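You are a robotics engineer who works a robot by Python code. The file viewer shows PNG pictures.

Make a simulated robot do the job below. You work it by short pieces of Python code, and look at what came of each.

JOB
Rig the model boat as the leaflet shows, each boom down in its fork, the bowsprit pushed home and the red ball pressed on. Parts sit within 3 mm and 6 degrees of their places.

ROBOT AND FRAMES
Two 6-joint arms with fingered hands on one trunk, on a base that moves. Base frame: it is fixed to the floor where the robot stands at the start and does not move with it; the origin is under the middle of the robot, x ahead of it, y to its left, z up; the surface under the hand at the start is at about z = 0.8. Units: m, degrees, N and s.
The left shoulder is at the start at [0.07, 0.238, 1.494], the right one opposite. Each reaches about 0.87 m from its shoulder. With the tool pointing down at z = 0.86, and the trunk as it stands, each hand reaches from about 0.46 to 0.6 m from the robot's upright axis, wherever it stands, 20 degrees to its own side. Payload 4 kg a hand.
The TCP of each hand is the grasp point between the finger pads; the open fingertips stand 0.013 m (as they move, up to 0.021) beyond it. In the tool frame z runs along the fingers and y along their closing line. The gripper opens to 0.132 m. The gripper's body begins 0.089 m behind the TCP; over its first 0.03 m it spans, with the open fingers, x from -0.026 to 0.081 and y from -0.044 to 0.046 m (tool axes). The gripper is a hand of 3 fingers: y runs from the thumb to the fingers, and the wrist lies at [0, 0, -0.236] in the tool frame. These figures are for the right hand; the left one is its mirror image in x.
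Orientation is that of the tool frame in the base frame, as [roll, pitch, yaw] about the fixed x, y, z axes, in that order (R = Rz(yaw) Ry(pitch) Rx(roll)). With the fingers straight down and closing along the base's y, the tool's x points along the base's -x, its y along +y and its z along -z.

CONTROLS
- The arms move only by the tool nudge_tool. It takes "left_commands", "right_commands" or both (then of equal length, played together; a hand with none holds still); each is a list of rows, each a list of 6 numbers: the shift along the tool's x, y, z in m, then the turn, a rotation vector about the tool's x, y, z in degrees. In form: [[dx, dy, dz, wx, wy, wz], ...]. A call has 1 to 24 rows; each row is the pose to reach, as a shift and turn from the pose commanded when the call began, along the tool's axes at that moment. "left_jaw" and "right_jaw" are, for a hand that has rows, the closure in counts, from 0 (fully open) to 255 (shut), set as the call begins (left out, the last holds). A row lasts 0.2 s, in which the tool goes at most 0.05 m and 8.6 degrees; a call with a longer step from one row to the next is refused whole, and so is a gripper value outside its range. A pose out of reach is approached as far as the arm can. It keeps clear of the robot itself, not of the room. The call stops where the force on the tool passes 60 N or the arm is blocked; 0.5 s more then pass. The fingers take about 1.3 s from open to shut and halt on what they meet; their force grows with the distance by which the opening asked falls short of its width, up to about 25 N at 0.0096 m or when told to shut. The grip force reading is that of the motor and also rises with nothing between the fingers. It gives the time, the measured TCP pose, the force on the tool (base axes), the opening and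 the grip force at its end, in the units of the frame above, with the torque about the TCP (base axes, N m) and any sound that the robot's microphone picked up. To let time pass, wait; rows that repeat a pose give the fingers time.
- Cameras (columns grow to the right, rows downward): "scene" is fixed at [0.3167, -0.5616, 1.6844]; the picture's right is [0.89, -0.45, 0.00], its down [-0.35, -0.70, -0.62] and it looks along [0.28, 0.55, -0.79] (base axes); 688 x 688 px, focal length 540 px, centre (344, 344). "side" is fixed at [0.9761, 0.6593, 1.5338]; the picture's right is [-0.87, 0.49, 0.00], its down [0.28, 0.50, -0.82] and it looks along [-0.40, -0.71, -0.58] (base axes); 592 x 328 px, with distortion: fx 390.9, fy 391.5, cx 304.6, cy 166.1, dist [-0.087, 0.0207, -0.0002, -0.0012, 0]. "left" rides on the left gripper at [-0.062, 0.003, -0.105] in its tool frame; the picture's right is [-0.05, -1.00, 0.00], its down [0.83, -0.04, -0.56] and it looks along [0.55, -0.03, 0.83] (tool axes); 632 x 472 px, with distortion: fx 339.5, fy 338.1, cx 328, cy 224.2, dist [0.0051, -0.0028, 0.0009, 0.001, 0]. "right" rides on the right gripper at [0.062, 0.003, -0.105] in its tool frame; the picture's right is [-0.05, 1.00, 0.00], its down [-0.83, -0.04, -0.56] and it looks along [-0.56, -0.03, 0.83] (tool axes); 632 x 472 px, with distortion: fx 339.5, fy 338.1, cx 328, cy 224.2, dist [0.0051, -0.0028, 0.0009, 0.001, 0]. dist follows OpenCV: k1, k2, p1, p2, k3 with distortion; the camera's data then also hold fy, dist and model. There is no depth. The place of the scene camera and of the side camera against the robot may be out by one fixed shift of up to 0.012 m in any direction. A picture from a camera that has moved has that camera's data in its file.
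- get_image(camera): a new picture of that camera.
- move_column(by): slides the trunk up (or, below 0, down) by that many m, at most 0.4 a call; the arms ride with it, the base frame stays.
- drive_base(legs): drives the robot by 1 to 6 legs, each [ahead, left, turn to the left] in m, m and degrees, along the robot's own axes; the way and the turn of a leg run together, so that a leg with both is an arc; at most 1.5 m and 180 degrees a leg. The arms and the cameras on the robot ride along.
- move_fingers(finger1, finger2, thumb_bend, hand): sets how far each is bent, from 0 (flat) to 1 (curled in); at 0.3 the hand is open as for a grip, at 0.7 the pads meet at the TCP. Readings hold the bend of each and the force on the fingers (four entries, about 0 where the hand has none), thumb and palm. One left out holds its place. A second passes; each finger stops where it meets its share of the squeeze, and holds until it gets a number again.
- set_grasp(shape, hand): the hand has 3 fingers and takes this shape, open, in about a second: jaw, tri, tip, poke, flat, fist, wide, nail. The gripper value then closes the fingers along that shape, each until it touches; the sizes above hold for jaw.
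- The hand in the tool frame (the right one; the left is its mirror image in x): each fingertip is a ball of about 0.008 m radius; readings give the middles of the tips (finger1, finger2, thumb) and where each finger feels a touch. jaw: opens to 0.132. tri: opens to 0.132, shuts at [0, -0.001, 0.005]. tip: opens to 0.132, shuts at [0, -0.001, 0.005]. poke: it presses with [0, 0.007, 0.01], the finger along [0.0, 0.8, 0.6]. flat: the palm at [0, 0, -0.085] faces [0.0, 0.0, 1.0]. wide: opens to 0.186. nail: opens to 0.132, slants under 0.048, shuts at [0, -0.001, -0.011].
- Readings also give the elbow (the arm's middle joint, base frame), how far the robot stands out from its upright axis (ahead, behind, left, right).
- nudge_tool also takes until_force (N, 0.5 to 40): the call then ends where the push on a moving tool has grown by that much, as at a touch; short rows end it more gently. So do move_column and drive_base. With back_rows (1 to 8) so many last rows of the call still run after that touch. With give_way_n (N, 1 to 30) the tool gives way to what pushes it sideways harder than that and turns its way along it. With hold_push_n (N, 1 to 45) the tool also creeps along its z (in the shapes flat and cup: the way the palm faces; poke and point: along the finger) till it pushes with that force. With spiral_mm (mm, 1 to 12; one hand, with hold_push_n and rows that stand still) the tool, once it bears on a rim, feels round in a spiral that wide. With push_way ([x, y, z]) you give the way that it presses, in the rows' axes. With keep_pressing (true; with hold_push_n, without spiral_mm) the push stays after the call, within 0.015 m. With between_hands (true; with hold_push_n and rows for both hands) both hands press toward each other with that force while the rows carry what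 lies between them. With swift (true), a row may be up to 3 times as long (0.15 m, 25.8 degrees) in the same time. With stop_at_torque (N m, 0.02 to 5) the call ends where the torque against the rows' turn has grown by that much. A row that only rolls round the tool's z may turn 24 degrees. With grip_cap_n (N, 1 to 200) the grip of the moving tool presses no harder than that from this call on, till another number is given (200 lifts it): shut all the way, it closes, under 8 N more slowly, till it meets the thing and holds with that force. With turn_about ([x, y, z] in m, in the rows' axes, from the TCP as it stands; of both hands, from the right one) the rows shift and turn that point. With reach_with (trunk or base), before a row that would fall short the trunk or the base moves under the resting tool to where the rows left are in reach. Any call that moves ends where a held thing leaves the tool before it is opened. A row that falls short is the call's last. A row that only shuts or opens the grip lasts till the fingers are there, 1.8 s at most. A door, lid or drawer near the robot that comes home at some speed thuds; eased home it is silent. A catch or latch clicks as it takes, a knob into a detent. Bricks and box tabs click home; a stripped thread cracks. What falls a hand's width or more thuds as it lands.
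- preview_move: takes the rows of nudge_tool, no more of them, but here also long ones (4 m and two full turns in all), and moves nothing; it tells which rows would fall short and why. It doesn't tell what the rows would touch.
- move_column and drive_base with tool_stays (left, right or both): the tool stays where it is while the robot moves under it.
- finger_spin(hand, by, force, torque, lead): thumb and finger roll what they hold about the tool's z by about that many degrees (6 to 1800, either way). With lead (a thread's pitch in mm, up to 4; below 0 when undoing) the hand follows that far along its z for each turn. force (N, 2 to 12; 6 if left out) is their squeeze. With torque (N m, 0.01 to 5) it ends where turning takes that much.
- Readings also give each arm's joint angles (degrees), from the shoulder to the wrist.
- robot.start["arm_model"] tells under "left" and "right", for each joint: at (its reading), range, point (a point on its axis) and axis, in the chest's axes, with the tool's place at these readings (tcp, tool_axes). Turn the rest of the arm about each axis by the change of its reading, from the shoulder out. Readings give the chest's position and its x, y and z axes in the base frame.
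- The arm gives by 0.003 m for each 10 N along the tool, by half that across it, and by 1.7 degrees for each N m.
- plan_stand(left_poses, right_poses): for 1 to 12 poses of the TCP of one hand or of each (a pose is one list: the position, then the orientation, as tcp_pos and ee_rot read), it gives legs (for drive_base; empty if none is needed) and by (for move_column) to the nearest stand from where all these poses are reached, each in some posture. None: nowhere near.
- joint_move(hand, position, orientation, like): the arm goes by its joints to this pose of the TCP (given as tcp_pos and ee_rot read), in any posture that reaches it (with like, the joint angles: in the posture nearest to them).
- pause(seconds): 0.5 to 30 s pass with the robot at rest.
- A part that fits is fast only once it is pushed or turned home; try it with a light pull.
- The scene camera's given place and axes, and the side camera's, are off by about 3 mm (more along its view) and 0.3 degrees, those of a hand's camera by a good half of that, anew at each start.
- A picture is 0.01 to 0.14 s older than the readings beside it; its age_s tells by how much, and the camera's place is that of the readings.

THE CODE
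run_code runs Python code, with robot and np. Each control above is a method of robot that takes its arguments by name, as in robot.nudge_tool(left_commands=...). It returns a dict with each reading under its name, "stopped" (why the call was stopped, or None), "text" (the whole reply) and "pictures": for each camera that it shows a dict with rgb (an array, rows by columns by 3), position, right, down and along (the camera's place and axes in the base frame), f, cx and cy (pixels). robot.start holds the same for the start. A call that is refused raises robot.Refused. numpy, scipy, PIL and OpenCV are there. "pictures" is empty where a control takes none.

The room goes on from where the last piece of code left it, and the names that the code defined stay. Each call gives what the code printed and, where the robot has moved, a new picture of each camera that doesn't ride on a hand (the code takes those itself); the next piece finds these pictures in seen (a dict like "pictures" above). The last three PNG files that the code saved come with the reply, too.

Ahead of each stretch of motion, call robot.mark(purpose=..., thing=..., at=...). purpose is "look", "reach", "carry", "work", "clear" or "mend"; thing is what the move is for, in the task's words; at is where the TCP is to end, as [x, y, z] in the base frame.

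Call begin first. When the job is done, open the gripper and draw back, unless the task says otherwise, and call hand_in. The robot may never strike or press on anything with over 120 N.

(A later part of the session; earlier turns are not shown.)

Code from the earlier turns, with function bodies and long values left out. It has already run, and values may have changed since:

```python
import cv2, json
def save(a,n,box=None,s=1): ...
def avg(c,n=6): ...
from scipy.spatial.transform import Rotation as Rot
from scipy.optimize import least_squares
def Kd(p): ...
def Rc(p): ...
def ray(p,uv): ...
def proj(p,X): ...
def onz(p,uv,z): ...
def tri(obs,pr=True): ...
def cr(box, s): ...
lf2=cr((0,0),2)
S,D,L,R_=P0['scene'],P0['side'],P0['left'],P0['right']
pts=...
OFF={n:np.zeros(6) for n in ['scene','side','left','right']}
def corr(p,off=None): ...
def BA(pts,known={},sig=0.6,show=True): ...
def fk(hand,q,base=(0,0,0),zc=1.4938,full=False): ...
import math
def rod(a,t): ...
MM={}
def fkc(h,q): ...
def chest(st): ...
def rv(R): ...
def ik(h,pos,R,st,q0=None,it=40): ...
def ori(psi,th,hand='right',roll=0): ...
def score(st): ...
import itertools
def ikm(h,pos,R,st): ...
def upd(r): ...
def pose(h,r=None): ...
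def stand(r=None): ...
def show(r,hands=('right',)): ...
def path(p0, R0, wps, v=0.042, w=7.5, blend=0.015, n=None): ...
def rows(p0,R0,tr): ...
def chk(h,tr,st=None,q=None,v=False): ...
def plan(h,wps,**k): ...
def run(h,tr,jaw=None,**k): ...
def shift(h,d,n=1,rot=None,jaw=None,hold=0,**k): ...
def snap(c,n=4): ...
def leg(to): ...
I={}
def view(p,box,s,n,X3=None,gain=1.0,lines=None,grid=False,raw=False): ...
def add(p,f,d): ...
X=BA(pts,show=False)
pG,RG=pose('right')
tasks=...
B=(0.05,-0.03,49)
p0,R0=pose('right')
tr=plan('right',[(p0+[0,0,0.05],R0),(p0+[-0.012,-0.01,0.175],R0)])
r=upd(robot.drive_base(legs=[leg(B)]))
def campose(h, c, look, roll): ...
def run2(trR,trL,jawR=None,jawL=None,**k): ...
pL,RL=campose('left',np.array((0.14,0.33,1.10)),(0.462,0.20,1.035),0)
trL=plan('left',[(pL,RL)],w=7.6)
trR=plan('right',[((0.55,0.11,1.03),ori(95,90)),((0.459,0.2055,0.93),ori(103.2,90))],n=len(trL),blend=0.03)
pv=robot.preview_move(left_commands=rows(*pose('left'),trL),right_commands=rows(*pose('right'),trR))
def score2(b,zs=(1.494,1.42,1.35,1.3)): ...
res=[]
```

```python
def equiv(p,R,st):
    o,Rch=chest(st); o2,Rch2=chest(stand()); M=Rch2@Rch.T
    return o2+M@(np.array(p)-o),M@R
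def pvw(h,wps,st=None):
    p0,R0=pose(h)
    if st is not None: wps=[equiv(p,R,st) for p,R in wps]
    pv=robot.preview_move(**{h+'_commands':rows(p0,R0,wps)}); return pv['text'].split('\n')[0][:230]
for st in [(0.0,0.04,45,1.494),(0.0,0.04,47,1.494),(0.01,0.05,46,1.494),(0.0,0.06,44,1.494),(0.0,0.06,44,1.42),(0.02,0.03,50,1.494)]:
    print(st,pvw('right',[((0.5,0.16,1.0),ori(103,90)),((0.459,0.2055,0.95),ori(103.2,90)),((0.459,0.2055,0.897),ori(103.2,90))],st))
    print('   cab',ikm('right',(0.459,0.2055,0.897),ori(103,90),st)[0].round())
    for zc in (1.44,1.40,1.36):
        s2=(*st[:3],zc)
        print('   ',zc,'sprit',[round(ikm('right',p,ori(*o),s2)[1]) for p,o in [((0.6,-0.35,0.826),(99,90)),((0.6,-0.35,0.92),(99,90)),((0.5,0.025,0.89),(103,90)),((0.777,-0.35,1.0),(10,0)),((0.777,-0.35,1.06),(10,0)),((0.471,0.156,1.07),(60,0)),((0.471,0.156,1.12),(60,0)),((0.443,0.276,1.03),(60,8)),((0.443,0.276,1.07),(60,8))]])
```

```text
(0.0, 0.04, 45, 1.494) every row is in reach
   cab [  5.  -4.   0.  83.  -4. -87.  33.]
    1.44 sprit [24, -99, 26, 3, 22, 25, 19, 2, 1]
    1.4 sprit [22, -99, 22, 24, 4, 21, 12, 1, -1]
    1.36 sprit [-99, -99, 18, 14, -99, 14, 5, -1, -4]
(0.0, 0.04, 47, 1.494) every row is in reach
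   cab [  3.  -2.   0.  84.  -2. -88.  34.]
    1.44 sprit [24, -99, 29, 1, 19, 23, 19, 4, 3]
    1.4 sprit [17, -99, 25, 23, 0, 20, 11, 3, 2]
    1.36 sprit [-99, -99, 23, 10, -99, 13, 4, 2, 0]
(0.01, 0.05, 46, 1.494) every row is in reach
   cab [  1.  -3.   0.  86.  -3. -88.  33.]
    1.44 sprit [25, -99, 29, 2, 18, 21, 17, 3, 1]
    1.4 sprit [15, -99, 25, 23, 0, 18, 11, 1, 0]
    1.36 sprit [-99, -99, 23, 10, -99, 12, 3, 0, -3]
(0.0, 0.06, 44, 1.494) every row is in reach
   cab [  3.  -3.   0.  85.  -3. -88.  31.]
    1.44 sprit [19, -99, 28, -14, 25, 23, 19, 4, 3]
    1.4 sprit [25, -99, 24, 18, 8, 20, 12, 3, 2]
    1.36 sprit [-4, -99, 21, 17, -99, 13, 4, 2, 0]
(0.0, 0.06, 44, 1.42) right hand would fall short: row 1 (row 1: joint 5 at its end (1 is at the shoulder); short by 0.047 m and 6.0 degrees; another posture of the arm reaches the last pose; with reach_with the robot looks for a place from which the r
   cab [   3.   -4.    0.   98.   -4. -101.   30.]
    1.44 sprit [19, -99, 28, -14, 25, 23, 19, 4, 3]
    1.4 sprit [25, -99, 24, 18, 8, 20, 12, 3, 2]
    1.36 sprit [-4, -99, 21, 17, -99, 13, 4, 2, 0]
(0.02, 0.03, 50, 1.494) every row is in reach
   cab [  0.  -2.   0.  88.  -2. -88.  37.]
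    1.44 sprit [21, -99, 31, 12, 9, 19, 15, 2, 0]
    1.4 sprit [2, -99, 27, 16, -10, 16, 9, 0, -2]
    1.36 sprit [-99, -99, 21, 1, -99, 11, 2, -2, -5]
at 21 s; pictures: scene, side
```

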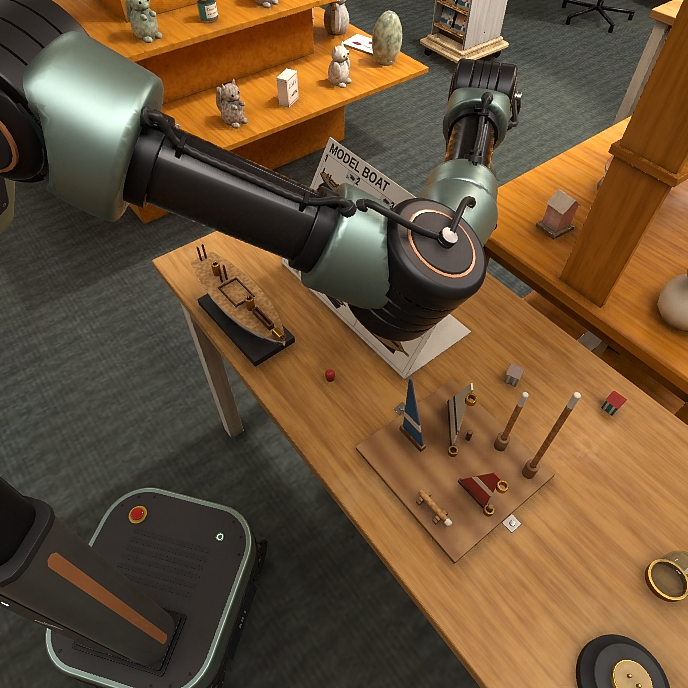

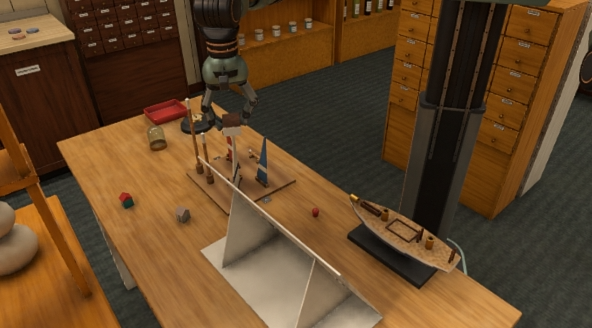

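```python
PB={'cab':((0.459,0.2055,0.897),(103,90)),'cabU':((0.459,0.2055,0.95),(103,90)),'sp1':((0.5,0.025,0.89),(103,90)),'m1':((0.471,0.154,1.02),(65,0)),'m1U':((0.471,0.154,1.07),(65,0)),'z1':((0.442,0.2745,1.02),(62,8)),'z1U':((0.442,0.2745,1.07),(62,8))}
PT={'sp0':((0.6,-0.35,0.826),(99,90)),'sp0U':((0.58,-0.33,0.9),(99,90)),'sp1':((0.5,0.025,0.89),(103,90)),'m0':((0.777,-0.35,0.95),(50,0)),'m0U':((0.777,-0.35,1.0),(50,0)),'m0b':((0.777,-0.35,1.0),(15,0)),'z0':((0.765,-0.287,0.955),(62,8)),'z0U':((0.765,-0.287,1.05),(62,8)),'s0':((0.696,-0.236,0.88),(61,25)),'s0U':((0.696,-0.236,1.0),(61,25))}
for zc in (1.42,1.38):
  for st in [(0.03,0.03,52),(0.02,0.04,52),(0.04,0.03,56),(0.0,0.05,50),(0.03,0.06,52)]:
    print(zc,st,{k:round(ikm('right',p,ori(*o),(*st,zc))[1]) for k,(p,o) in PB.items()},[round(ikm('right',(0.465,0.182,z),ori(103,25),(*st,1.494))[1]) for z in (0.97,1.22)])
  for st in [(0.08,-0.1,42),(0.08,-0.13,40),(0.1,-0.13,35),(0.1,-0.16,40),(0.07,-0.16,45)]:
    print(zc,st,{k:round(ikm('right',p,ori(*o),(*st,zc))[1]) for k,(p,o) in PT.items()})
```

```text
1.42 (0.03, 0.03, 52) {'cab': 8, 'cabU': 4, 'sp1': 28, 'm1': 19, 'm1U': 14, 'z1': 3, 'z1U': 1} [39, -99]
1.42 (0.02, 0.04, 52) {'cab': 11, 'cabU': 4, 'sp1': 29, 'm1': 19, 'm1U': 13, 'z1': 7, 'z1U': 6} [41, -99]
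1.42 (0.04, 0.03, 56) {'cab': 12, 'cabU': 4, 'sp1': 25, 'm1': 15, 'm1U': 9, 'z1': 5, 'z1U': 3} [35, -99]
1.42 (0.0, 0.05, 50) {'cab': 12, 'cabU': 4, 'sp1': 33, 'm1': 21, 'm1U': 16, 'z1': 11, 'z1U': 11} [42, -99]
1.42 (0.03, 0.06, 52) {'cab': 12, 'cabU': 4, 'sp1': 27, 'm1': 15, 'm1U': 9, 'z1': 8, 'z1U': 8} [37, -99]
1.42 (0.08, -0.1, 42) {'sp0': 25, 'sp0U': -99, 'sp1': -1, 'm0': -99, 'm0U': 17, 'm0b': 23, 'z0': -6, 'z0U': 19, 's0': -3, 's0U': -99}
1.42 (0.08, -0.13, 40) {'sp0': 34, 'sp0U': 14, 'sp1': -7, 'm0': -10, 'm0U': 25, 'm0b': 29, 'z0': -3, 'z0U': 26, 's0': 8, 's0U': -3}
1.42 (0.1, -0.13, 35) {'sp0': 40, 'sp0U': 30, 'sp1': -16, 'm0': -9, 'm0U': 31, 'm0b': 33, 'z0': 4, 'z0U': 33, 's0': 21, 's0U': 18}
1.42 (0.1, -0.16, 40) {'sp0': 35, 'sp0U': 23, 'sp1': -13, 'm0': -20, 'm0U': 35, 'm0b': 28, 'z0': -7, 'z0U': 21, 's0': 10, 's0U': 6}
1.42 (0.07, -0.16, 45) {'sp0': 30, 'sp0U': -99, 'sp1': -2, 'm0': 3, 'm0U': 28, 'm0b': 25, 'z0': -12, 'z0U': 17, 's0': -2, 's0U': -99}
1.38 (0.03, 0.03, 52) {'cab': 6, 'cabU': -4, 'sp1': 22, 'm1': 15, 'm1U': 10, 'z1': 2, 'z1U': 0} [39, -99]
1.38 (0.02, 0.04, 52) {'cab': 6, 'cabU': -4, 'sp1': 23, 'm1': 14, 'm1U': 8, 'z1': 6, 'z1U': 6} [41, -99]
1.38 (0.04, 0.03, 56) {'cab': 6, 'cabU': -4, 'sp1': 19, 'm1': 10, 'm1U': 4, 'z1': 4, 'z1U': 2} [35, -99]
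1.38 (0.0, 0.05, 50) {'cab': 6, 'cabU': -3, 'sp1': 26, 'm1': 17, 'm1U': 10, 'z1': 11, 'z1U': 12} [42, -99]
1.38 (0.03, 0.06, 52) {'cab': 6, 'cabU': -4, 'sp1': 20, 'm1': 10, 'm1U': 3, 'z1': 8, 'z1U': 7} [37, -99]
1.38 (0.08, -0.1, 42) {'sp0': 9, 'sp0U': -99, 'sp1': -3, 'm0': 12, 'm0U': 27, 'm0b': 13, 'z0': -20, 'z0U': -99, 's0': -18, 's0U': -99}
1.38 (0.08, -0.13, 40) {'sp0': 26, 'sp0U': -99, 'sp1': -9, 'm0': 21, 'm0U': 29, 'm0b': 20, 'z0': -15, 'z0U': -99, 's0': -4, 's0U': -99}
1.38 (0.1, -0.13, 35) {'sp0': 35, 'sp0U': -99, 'sp1': -19, 'm0': -20, 'm0U': 34, 'm0b': 26, 'z0': -5, 'z0U': 14, 's0': 14, 's0U': -99}
1.38 (0.1, -0.16, 40) {'sp0': 29, 'sp0U': -99, 'sp1': -15, 'm0': 33, 'm0U': 25, 'm0b': 21, 'z0': -19, 'z0U': -99, 's0': -1, 's0U': -99}
1.38 (0.07, -0.16, 45) {'sp0': 20, 'sp0U': -99, 'sp1': -4, 'm0': 24, 'm0U': 23, 'm0b': 17, 'z0': 36, 'z0U': -99, 's0': -18, 's0U': -99}
at 21 s; pictures: none, as the robot has not moved
```

```python
stB=stand()
pLB,RLB=campose('left',np.array((0.16,0.20,1.11)),(0.47,0.14,1.02),0)
r=upd(robot.drive_base(legs=[leg((0.025,0.025,52))])); show(r)
pL,RL=equiv(pLB,RLB,stB)
trL=plan('left',[(pL,RL)],w=7.6); chk('left',trL)
trR=plan('right',[((0.55,0.125,1.03),ori(95,90)),((0.459,0.2055,0.93),ori(103.2,90))],n=len(trL),blend=0.03); chk('right',trR)
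pv=robot.preview_move(left_commands=rows(*pose('left'),trL),right_commands=rows(*pose('right'),trR)); print(pv['text'])
if 'fall short' not in pv['text']:
    r=run2(trR,trL)
    I['r6']=snap('right'); I['l6']=snap('left')
    view(I['r6'],(150,0,500,330),4,'a.png',list(X.values()),1.6)
    view(I['l6'],(0,0,632,472),2,'b.png',list(X.values()),1.1)
```

```text
t 22.9 stopped: None base [0.0254, 0.02, 51.9] chest z 1.4933
  right [0.7213, 0.0255, 1.1174] [-180.0, 0.2, 74.5] F [-0.3, 1.0, -0.9] M [-0.04, -0.01, -0.02] w 0.0339 g 13.7 q [3.7, 62.7, 0.0, 89.6, 62.9, -93.4, 67.1]
left 17 margins [1, 4, 7, 6, 6, 5, 5, 4, 3, 3, 2, 1, 0, -1, -2, -3, -4] maxstep 17 q end [-30. -13.   0.  87. 110. -76. -42.] elbow [-0.1434  0.0766  1.2085] wrist [0.0176 0.2653 1.0113]
right 17 margins [19, 19, 18, 17, 16, 14, 13, 11, 10, 10, 10, 11, 13, 15, 11, 8, 7] maxstep 5 q end [ -1.  -2.   0.  95.  -2. -94.  39.] elbow [ 0.2635 -0.0438  1.1729] wrist [0.4589 0.2056 1.1665]
left hand would fall short: row 11, 12, 13, 14, 15, 16, 17 (row 11: the arm would meet the robot's body; short by 0.01 m and 3.0 degrees; no clear posture reaches the last pose from here; it does with the base -0.071 m ahead and -0.071 to the left; it does with the tool turned by [5.0, -1.0, -14.0] degrees about the base axes; with reach_with the robot looks for a place from which the rows are in reach)
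left fingertips at the last pose, as now bent (base frame): [[0.251, 0.302, 1.098], [0.258, 0.301, 1.075], [0.233, 0.154, 1.086]]
right fingertips at the last pose, as now bent (base frame): [[0.482, 0.22, 0.925], [0.487, 0.196, 0.925], [0.436, 0.197, 0.926]]
at 23 s; pictures: scene, side
```

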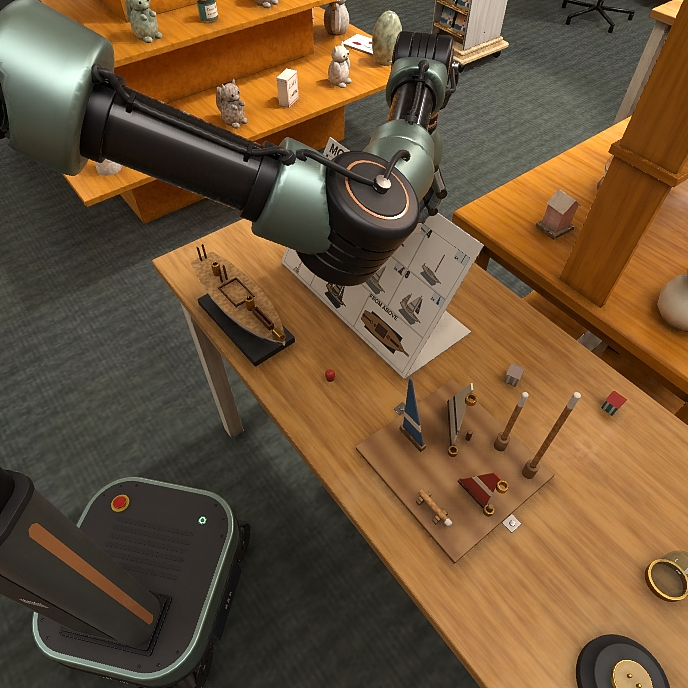

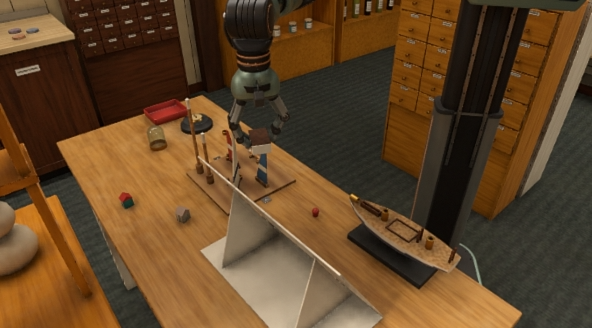

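```python
pLB,RLB=campose('left',np.array((0.145,0.265,1.11)),(0.47,0.14,1.02),0)
pL,RL=equiv(pLB,RLB,stB)
trL=plan('left',[(pL,RL)],w=7.6); chk('left',trL)
trR=plan('right',[((0.55,0.125,1.03),ori(95,90)),((0.459,0.2055,0.93),ori(103.2,90))],n=len(trL),blend=0.03); chk('right',trR)
pv=robot.preview_move(left_commands=rows(*pose('left'),trL),right_commands=rows(*pose('right'),trR)); print(pv['text'])
if 'fall short' not in pv['text']:
    r=run2(trR,trL)
    I['r6']=snap('right'); I['l6']=snap('left')
    view(I['r6'],(150,0,500,330),4,'a.png',list(X.values()),1.6)
    view(I['l6'],(0,0,632,472),2,'b.png',list(X.values()),1.1)
```

```text
left 18 margins [1, 4, 7, 11, 12, 14, 16, 17, 18, 18, 17, 16, 14, 12, 10, 8, 7, 6] maxstep 15 q end [-22.  -3.   0.  83. 114. -82. -34.] elbow [-0.1599  0.1422  1.1851] wrist [0.0054 0.347  1.0087]
right 18 margins [19, 19, 18, 17, 16, 15, 13, 12, 11, 10, 10, 10, 12, 13, 14, 11, 8, 7] maxstep 5 q end [ -1.  -2.   0.  95.  -2. -94.  39.] elbow [ 0.2635 -0.0438  1.1729] wrist [0.4589 0.2056 1.1665]
every row is in reach
left fingertips at the last pose, as now bent (base frame): [[0.24, 0.342, 1.101], [0.248, 0.34, 1.079], [0.197, 0.2, 1.089]]
right fingertips at the last pose, as now bent (base frame): [[0.482, 0.22, 0.925], [0.487, 0.196, 0.925], [0.436, 0.197, 0.926]]
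t 27.7 stopped: None base [0.0255, 0.0196, 51.9] chest z 1.4926
  right [0.461, 0.2017, 0.9292] [179.9, -0.7, 102.9] F [-0.5, -0.2, 0.4] M [-0.01, -0.02, 0.02] w 0.0339 g 14.5 q [-1.8, -0.6, 0.0, 96.4, -0.1, -94.1, 38.8]
  left [0.216, 0.2723, 1.0867] [0.1, 70.8, -17.9] F [0.0, -0.7, 0.3] M [-0.01, -0.01, 0.01] w 0.1319 g 0.1 q [-23.0, -3.7, 0.0, 84.6, 112.9, -82.3, -33.9]
at 28 s; pictures: scene, side, a.png, b.png
```

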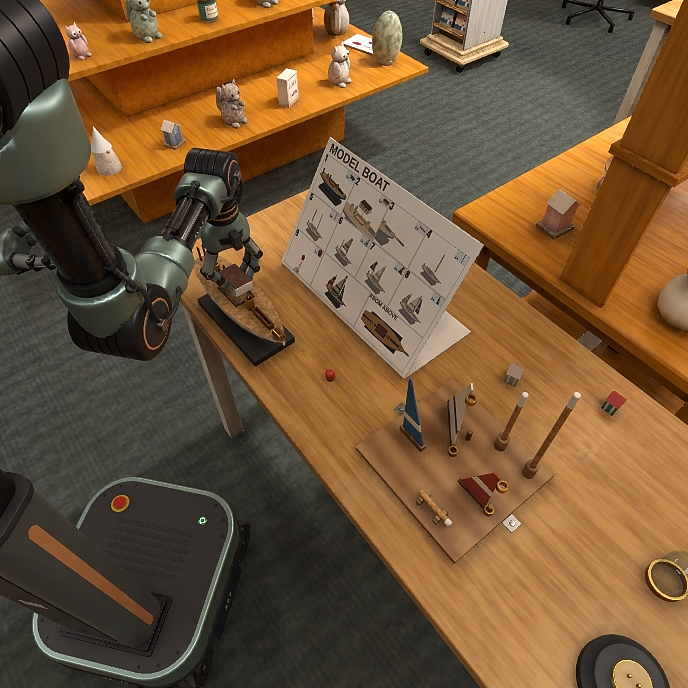

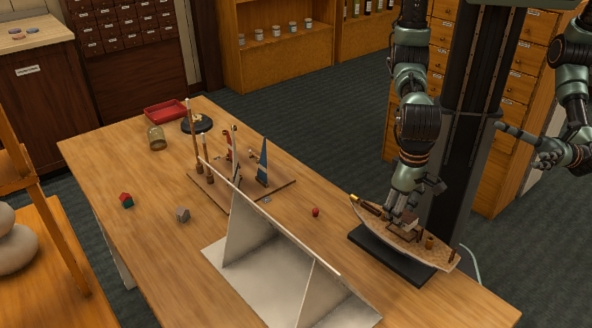

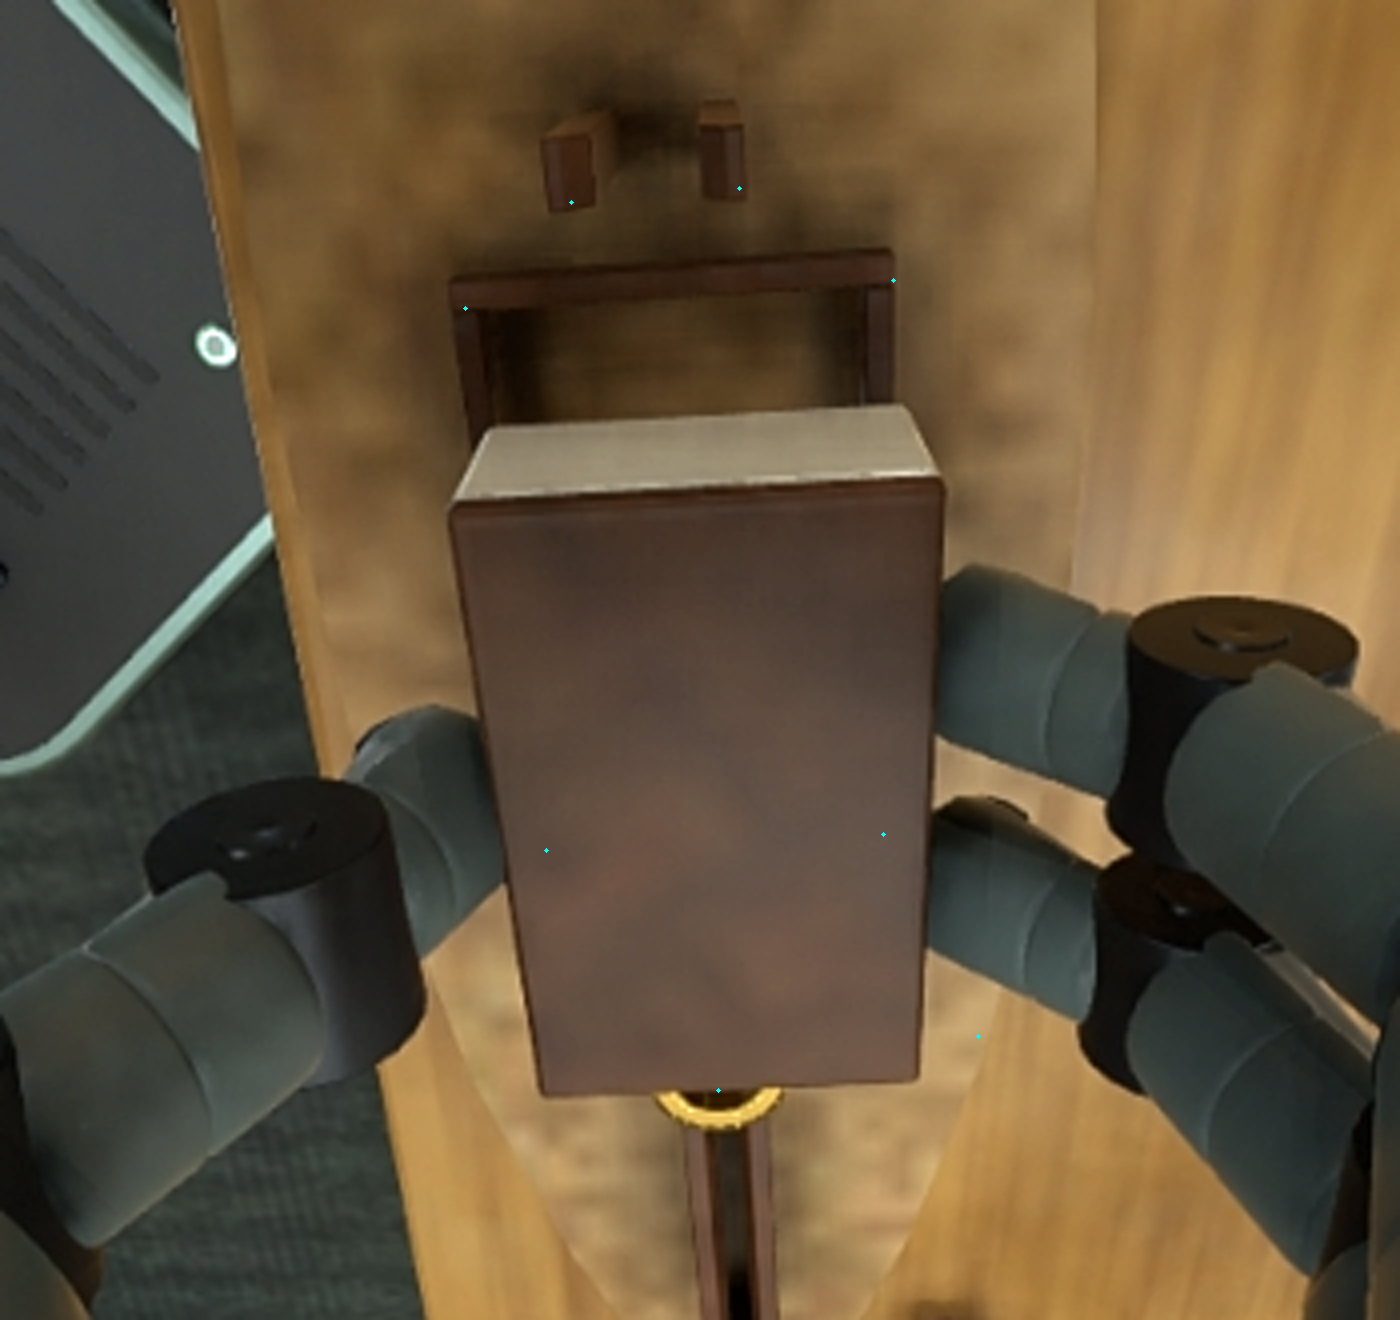

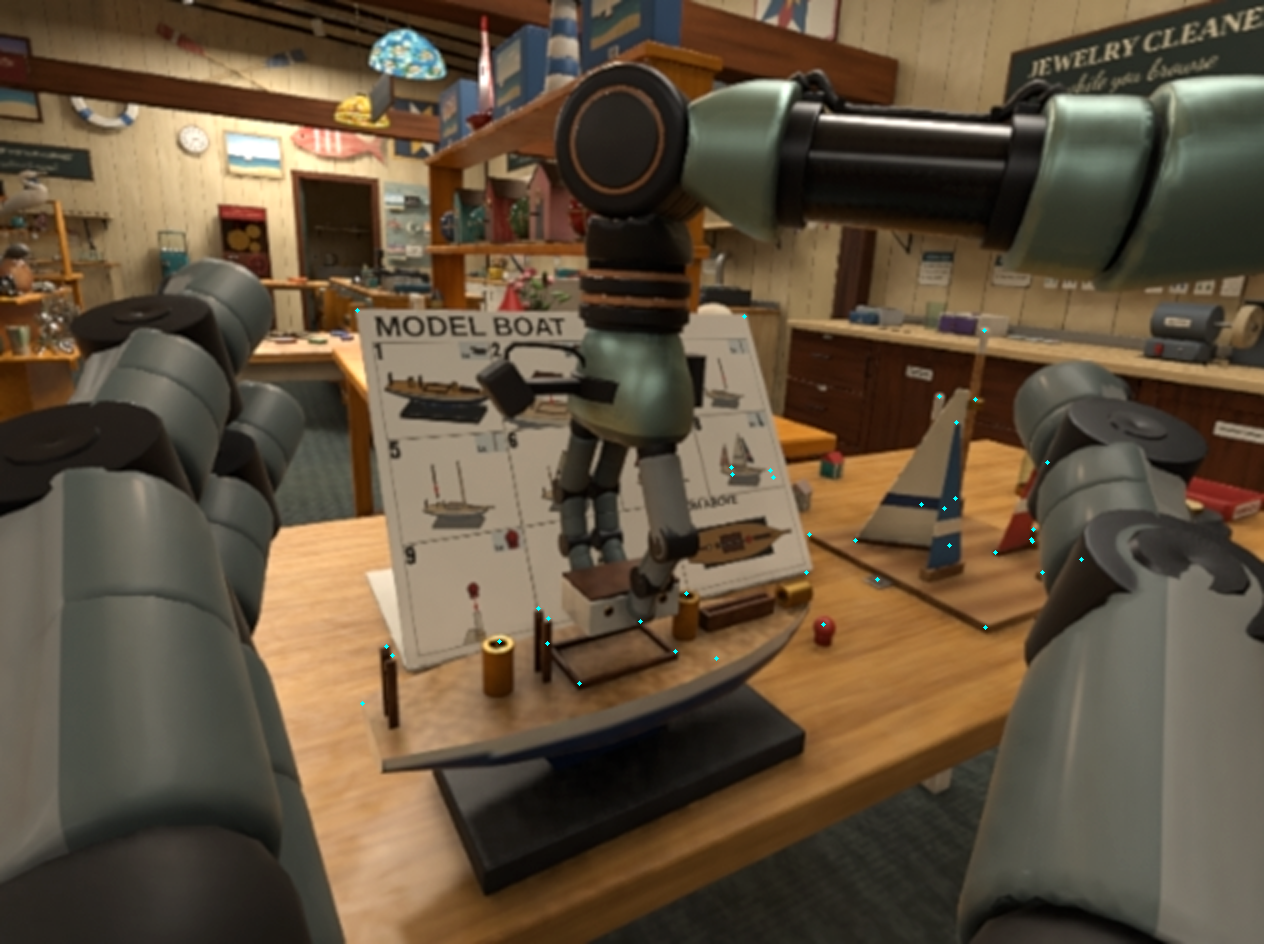

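```python
I['l6']=snap('left',8); I['r6']=snap('right',8)
view(I['l6'],(175,265,425,395),6,'a.png',None,1.3)
view(I['r6'],(200,0,440,130),6,'b.png',None,1.9)
view(I['l6'],(400,150,540,330),6,'c.png',None,1.3)
```

```text
at 28 s; pictures: a.png, b.png, c.png
```

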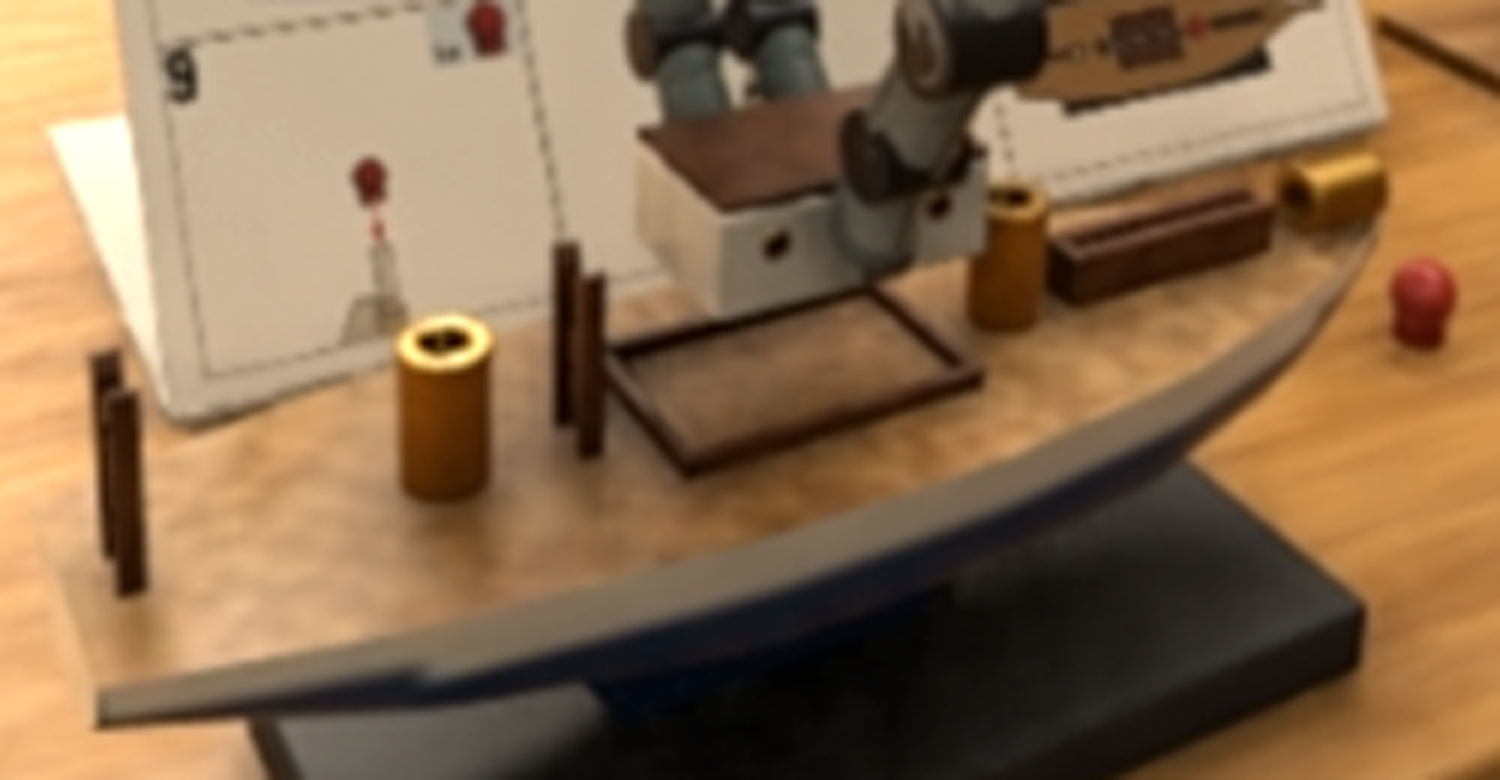

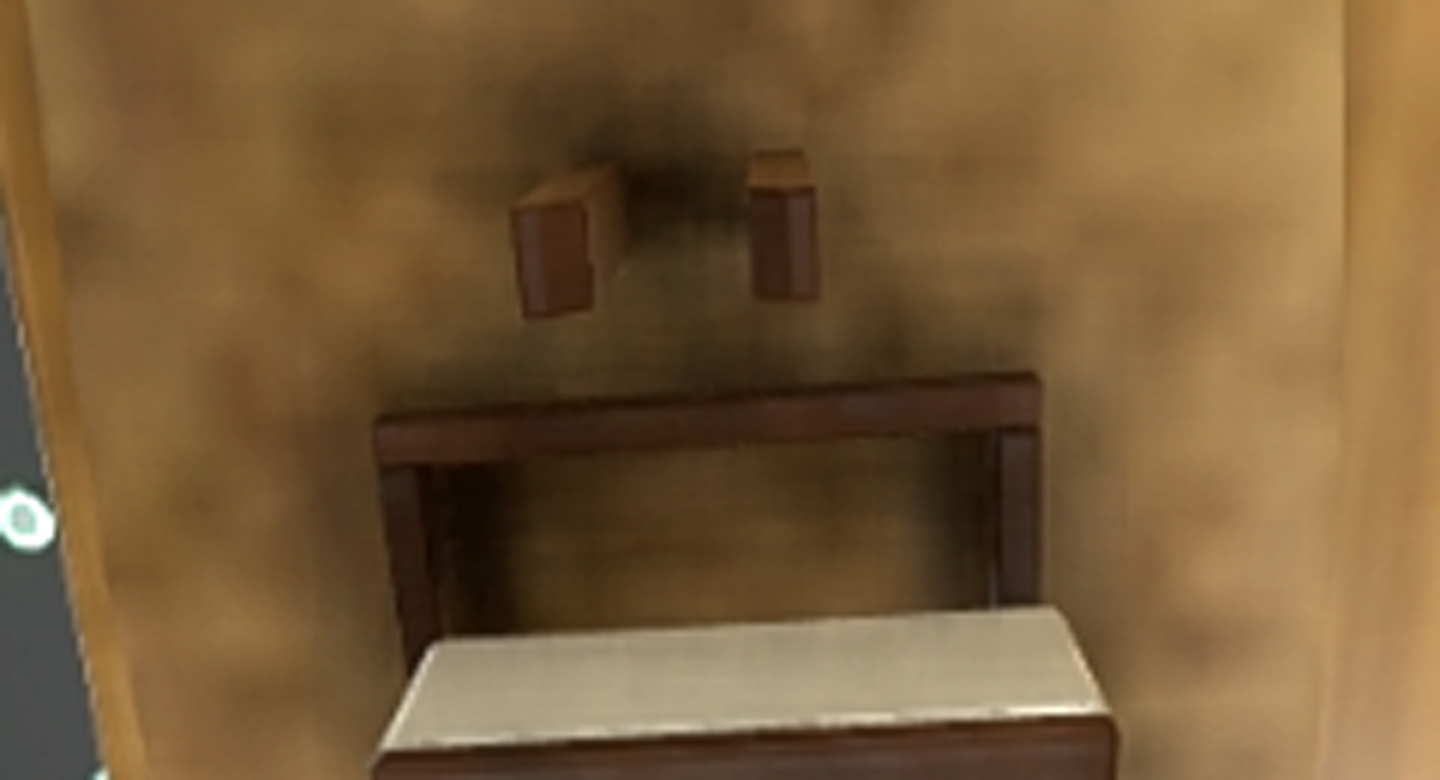

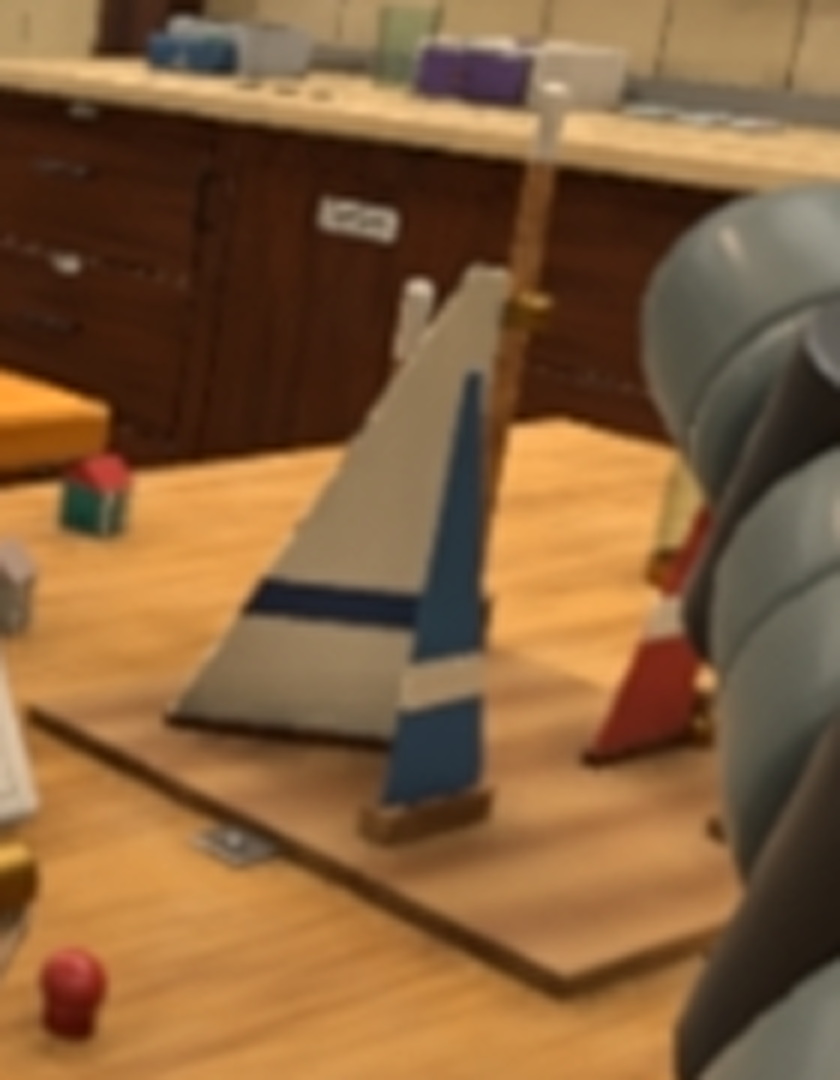

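```python
add(I['r6'],cr((200,0),6),{'frame4':(374,424),'frame2':(1042,380),'forkM2':(552,260),'forkM1':(784,243)})
add(I['l6'],cr((175,265),6),{'sock miz':(445,341),'sock main':(1011,197),'frame4':(688,464),'frame3':(985,370),'frame1':(868,283),'forkM1':(567,246),'forkM2':(593,276),'forkA1':(105,354),'forkA2':(122,392),'ball':(1423,290)})
add(I['l6'],cr((400,150),6),{'miz top':(419,288),'jib top':(474,372),'main up ring':(530,301),'main boom end':(168,716),'red boom end':(586,758),'screwL':(236,838),'board corner far left':(27,707)})
add(I['r5'],lf2,{'ball':(317,166),'jib top':(500,543),'miz top':(847,605),'sprit tip':(625,578),'screwR':(756,562)})
def BA(pts,show=True,only=None):
    names=list(pts); X0=np.array([tri([(corr(p),uv) for p,uv in pts[k]],False) for k in names])
    cams=['scene','side','left','right']
    ims={}
    for i,k in enumerate(names):
        for p,uv in pts[k]:
            d=np.linalg.norm(X0[i]-p['position']); K,ds=Kd(p); n=cv2.undistortPoints(np.array([[uv]],float),K,ds)[0,0]
            ims.setdefault(id(p),[p,Rc(p),[],[],[]]); e=ims[id(p)]; e[2].append(i); e[3].append(n); e[4].append(np.hypot(0.35/p['f'],0.0003/d))
    L_=[(p,R,np.array(a),np.array(b),np.array(c)) for p,R,a,b,c in ims.values()]
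    RS,RD=Rc(S),Rc(D)
    def unpack(x): return {c:x[6*i:6*i+6] for i,c in enumerate(cams)},x[24:27],x[27:].reshape(-1,3)
    def f(x):
        off,shf,X=unpack(x); r=[]
        dR={c:Rot.from_rotvec(off[c][3:]).as_matrix() for c in cams}
        for p,R,ix,n,sg in L_:
            Xc=(X[ix]-p['position']-R@off[p['name']][:3])@(R@dR[p['name']]); r.append(((Xc[:,:2]/Xc[:,2:]-n)/sg[:,None]).ravel())
        for c,R in (('scene',RS),('side',RD)): r+=[(off[c][:3]-R.T@shf)/np.array([.002,.002,.004]),off[c][3:]/np.radians(.22)]
        for c in ('left','right'): r+=[off[c][:3]/np.array([.0012,.0012,.002]),off[c][3:]/np.radians(.14)]
        r.append(shf/0.006); return np.concatenate(r)
    x0=np.r_[np.concatenate([OFF[c] for c in cams]),np.zeros(3),X0.ravel()]
    s=least_squares(f,x0,loss='soft_l1',x_scale=0.001,diff_step=None)
    off,shf,X=unpack(s.x)
    for c in cams: OFF[c]=off[c].copy(); print(c,off[c][:3]*1000,np.degrees(off[c][3:]))
    out=dict(zip(names,X))
    if show:
        for k in (only or names): print(k,out[k],[np.round(proj(corr(p),out[k])-uv,1).tolist() for p,uv in pts[k]])
    return out
X=BA(pts)
```

```text
scene [-0.3421  5.511   6.0301] [-0.1373  0.1325 -0.0913]
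side [0.5035 4.538  5.683 ] [-0.1228  0.1222  0.1635]
left [0.6338 1.4795 2.7347] [ 0.006  -0.0147 -0.0171]
right [1.0803 1.859  2.1399] [ 0.0508 -0.1551 -0.056 ]
board corner near-left [ 0.5364 -0.1737  0.8057] [[0.1, -1.0], [0.1, 0.1], [-0.3, -0.2]]
board corner far right [ 0.8158 -0.3731  0.8084] [[-0.3, -0.0], [-0.1, -0.1], [0.2, 0.0]]
board corner far left [ 0.7696 -0.1296  0.8088] [[-0.3, -0.0], [-0.3, 0.1], [-0.1, -0.1], [-0.0, -0.2], [0.6, -0.6]]
screwL [ 0.6495 -0.1394  0.8046] [[0.2, -0.5], [0.4, 0.1], [-0.2, -0.2], [-0.0, 0.2], [-0.2, -0.0]]
screwR [ 0.7015 -0.4073  0.8047] [[0.1, -0.1], [0.7, 0.2], [0.2, -0.3], [-0.0, 0.1], [0.3, 1.6]]
main top [ 0.776  -0.3503  1.0584] [[0.1, 0.0], [0.0, 0.1], [-0.0, 0.0]]
miz top [ 0.7643 -0.2868  0.9782] [[-0.4, -0.0], [-0.1, -0.1], [-0.0, -0.3], [0.1, 0.3], [0.3, 0.7]]
main holder top [ 0.7768 -0.3502  0.8386] [[0.2, -0.1], [-0.3, -0.5], [0.1, -0.4], [-0.1, 0.1]]
miz holder top [ 0.7651 -0.2862  0.8386] [[0.1, 0.3], [-0.3, -0.8], [0.5, -0.1], [-0.0, 0.0]]
jib top [ 0.6216 -0.1841  0.9797] [[-0.1, 0.3], [-0.2, 0.4], [-0.2, 0.1], [-0.2, -0.5], [-0.4, -0.2]]
sprit tip [ 0.6018 -0.3649  0.8251] [[-0.1, -0.1], [0.1, 0.1], [0.2, -0.0], [0.5, 0.0], [-0.1, 0.8]]
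sprit heel [ 0.5918 -0.2994  0.8214] [[0.2, -0.7], [-0.2, -0.3]]
main low ring [ 0.6819 -0.2597  0.819 ] [[0.0, -0.0], [-0.0, -0.0]]
main up ring [ 0.6806 -0.261   0.9902] [[-0.3, 0.2], [-0.6, -0.0], [-0.1, -0.2]]
red up ring [ 0.6749 -0.376   0.915 ] [[0.3, 0.1], [-0.2, -0.1], [-0.5, -0.2]]
red low ring [ 0.6748 -0.3763  0.8159] [[-0.2, 0.8], [0.2, 0.3]]
red peg top [ 0.675  -0.3747  0.8319] [[0.0, -0.0], [-0.0, -0.0]]
red boom end [ 0.6628 -0.309   0.8131] [[0.2, -0.7], [-0.1, -0.1], [0.2, 0.2]]
main boom end [ 0.7329 -0.1691  0.8123] [[0.3, 0.0], [-0.2, 0.2], [-0.3, -0.2], [0.1, 1.0]]
ball [ 0.5607 -0.0153  0.8143] [[-0.2, 0.9], [0.1, 0.2], [0.0, -0.1], [-0.5, 0.0], [-0.0, 0.3]]
sock main [0.47   0.1547 0.909 ] [[0.3, 0.4], [0.3, 0.9], [0.1, 0.1], [0.3, -0.1], [-0.2, 0.0]]
sock miz [0.4418 0.2752 0.9087] [[0.2, 0.6], [-0.0, 0.3], [-0.3, -0.0], [0.6, -0.2], [0.2, -0.0]]
stern c [0.4503 0.3462 0.8769] [[0.5, -0.2], [-0.4, -0.4], [0.3, 1.1], [-0.0, 0.4]]
frame1 [0.487  0.1794 0.8832] [[-0.4, 0.1], [0.1, -0.1], [-0.7, -0.3], [-0.4, -0.3], [0.3, -0.2]]
frame2 [0.4724 0.2439 0.8851] [[-0.1, 0.3], [-0.8, 0.0], [0.6, -0.1], [-0.1, 0.2], [-0.3, 0.3]]
frame3 [0.4448 0.1693 0.8845] [[-0.3, 0.0], [1.0, -0.0], [-0.2, -0.3], [-0.1, 0.2], [-0.7, 0.2]]
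stand1 [0.5344 0.0982 0.8147] [[-0.5, 0.1], [0.2, 0.0], [-0.2, -0.1], [-0.2, -0.3]]
frame4 [0.4289 0.2332 0.8839] [[-0.2, -0.1], [-0.4, 0.9], [0.8, 0.7], [-0.1, 0.5]]
forkA1 [0.4352 0.3318 0.9182] [[-0.0, 0.1], [-0.3, 0.6], [-0.7, -0.8], [0.2, -0.7], [0.0, 0.2]]
forkA2 [0.4225 0.3286 0.9188] [[-0.2, 0.1], [0.1, -0.0], [0.4, 0.1], [-0.1, -0.4], [0.2, -0.3]]
forkM1 [0.4538 0.2515 0.9184] [[0.1, 0.4], [0.2, 0.6], [0.3, -0.5], [-0.1, -0.3], [0.7, 0.0], [-0.1, 0.0]]
forkM2 [0.4421 0.2486 0.9183] [[0.1, -0.1], [0.2, -0.2], [0.2, -0.7], [-0.5, 0.1], [-0.1, -0.2]]
cab a [ 0.9539 -0.1783  0.8233] [[0.3, 0.0], [0.3, -0.2], [-0.3, -0.1], [0.2, -0.1]]
cab b [ 0.9887 -0.1927  0.8232] [[0.1, 0.1], [0.8, 0.4], [-0.3, -0.6], [0.6, 0.7]]
cab c [ 1.0109 -0.1373  0.8247] [[-0.2, 0.2], [0.3, -0.3], [-0.2, -0.2], [1.0, 0.1]]
cab d [ 0.9767 -0.1231  0.8239] [[0.2, 0.2], [-0.1, -0.4], [-0.2, 0.3], [-0.0, -1.0]]
leaf TR [ 0.8336 -0.0513  1.0636] [[-0.0, 0.0], [-0.1, -0.0]]
leaf TL [0.7457 0.3586 1.0648] [[-0.0, -0.0], [-0.0, 0.0]]
leaf BR [ 0.6919 -0.0813  0.7999] [[0.1, 0.4], [0.2, 0.1]]
at 28 s; pictures: none, as the robot has not moved
```

```python
def onplane(p,uv,P0_,n):
    o,v=ray(p,uv); return o+v*((np.array(P0_)-o)@n)/(v@n)
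pn,Rn=pose('right'); c6=corr(I['r6']); f=cr((200,0),6); f4=cr((150,0),4)
up=Rn@RG.T@np.array([0,0,1.]); print('cabin up',up)
zf=0.884
fi=[onz(c6,f(*u),zf) for u in [(418,465),(1001,430)]]; fo=[onz(c6,f(*u),zf) for u in [(374,424),(1042,380)]]
cb=[onplane(c6,f(*u),pn-up*0.0195,up) for u in [(436,644),(1057,605)]]
ct=[onplane(c6,f4(*u),pn+up*0.0038,up) for u in [(449,507),(946,480),(919,1080),(541,1097)]]
print(fi,np.linalg.norm(fi[1]-fi[0]),np.linalg.norm(fo[1]-fo[0]),np.degrees(np.arctan2(*(fo[1]-fo[0])[1::-1])))
print(cb,np.linalg.norm(cb[1]-cb[0]),np.degrees(np.arctan2(*(cb[1]-cb[0])[1::-1])))
print(ct,np.mean(ct,0),np.linalg.norm(ct[1]-ct[0]),np.linalg.norm(ct[2]-ct[3]),np.linalg.norm(ct[2]-ct[1]),np.degrees(np.arctan2(*(ct[0]+ct[1]-ct[2]-ct[3])[1::-1])))
ax=X['sock miz']-X['sock main']; print('axis',np.degrees(np.arctan2(ax[1],ax[0])),np.linalg.norm(ax))
fc=np.mean([X['frame%d'%i] for i in (1,2,3,4)],0); print('frame centre',fc)
print('aft edge diff',np.mean(fi,0)-np.mean(cb,0), 'centre diff',fc-(np.mean(ct,0)-up*0.0235))
```

```text
cabin up [-0.0028 -0.0114  0.9999]
[array([0.4317, 0.2313, 0.884 ]), array([0.4707, 0.2404, 0.884 ])] 0.03999345268166157 0.04532813971712085 13.387397759097965
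[array([0.437 , 0.2265, 0.9099]), array([0.4729, 0.2351, 0.9101])] 0.036856013780489354 13.522101448838244
[array([0.4372, 0.2265, 0.9332]), array([0.4733, 0.235 , 0.9334]), array([0.4863, 0.1778, 0.9328]), array([0.4502, 0.1689, 0.9326])] [0.4618 0.202  0.933 ] 0.037072550987309896 0.03721699902707327 0.058653913017885397 102.70022703430378
axis 103.14992211988577 0.12367935046193657
frame centre [0.4583 0.2064 0.8842]
aft edge diff [-0.0038  0.0051 -0.026 ] centre diff [-0.0035  0.0041 -0.0253]
at 28 s; pictures: none, as the robot has not moved
```

```python
Rcab=rod((0,0,1),math.radians(103.25-67.95))@RG
pcab=np.array([0.461-0.0035+0.0001,0.2017+0.0039+0.0002,0.879+0.020])
def goto(h,p,R,v=0.02,w=5,**k):
    return run(h,plan(h,[(np.array(p,float),R)],v=v,w=w),**k)
r=goto('right',pcab+[0,0,0.009],Rcab)
print(pose('right')[0]-pcab, np.degrees(rv(pose('right')[1]@Rcab.T)))
I['r7']=snap('right')
view(I['r7'],(200,20,440,180),6,'a.png',None,1.9)
```

```text
t 28.8 stopped: None base [0.0255, 0.0196, 51.9] chest z 1.4926
  right [0.4575, 0.2047, 0.9063] [-179.8, 0.3, 103.9] F [-0.7, -0.2, -0.9] M [0.01, -0.02, 0.02] w 0.0339 g 13.7 q [-0.9, -1.9, 0.0, 91.5, -2.0, -90.8, 38.0]
[-0.0001 -0.0011  0.0073] [-0.3886 -0.0947  0.4   ]
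at 29 s; pictures: scene, side, a.png
```

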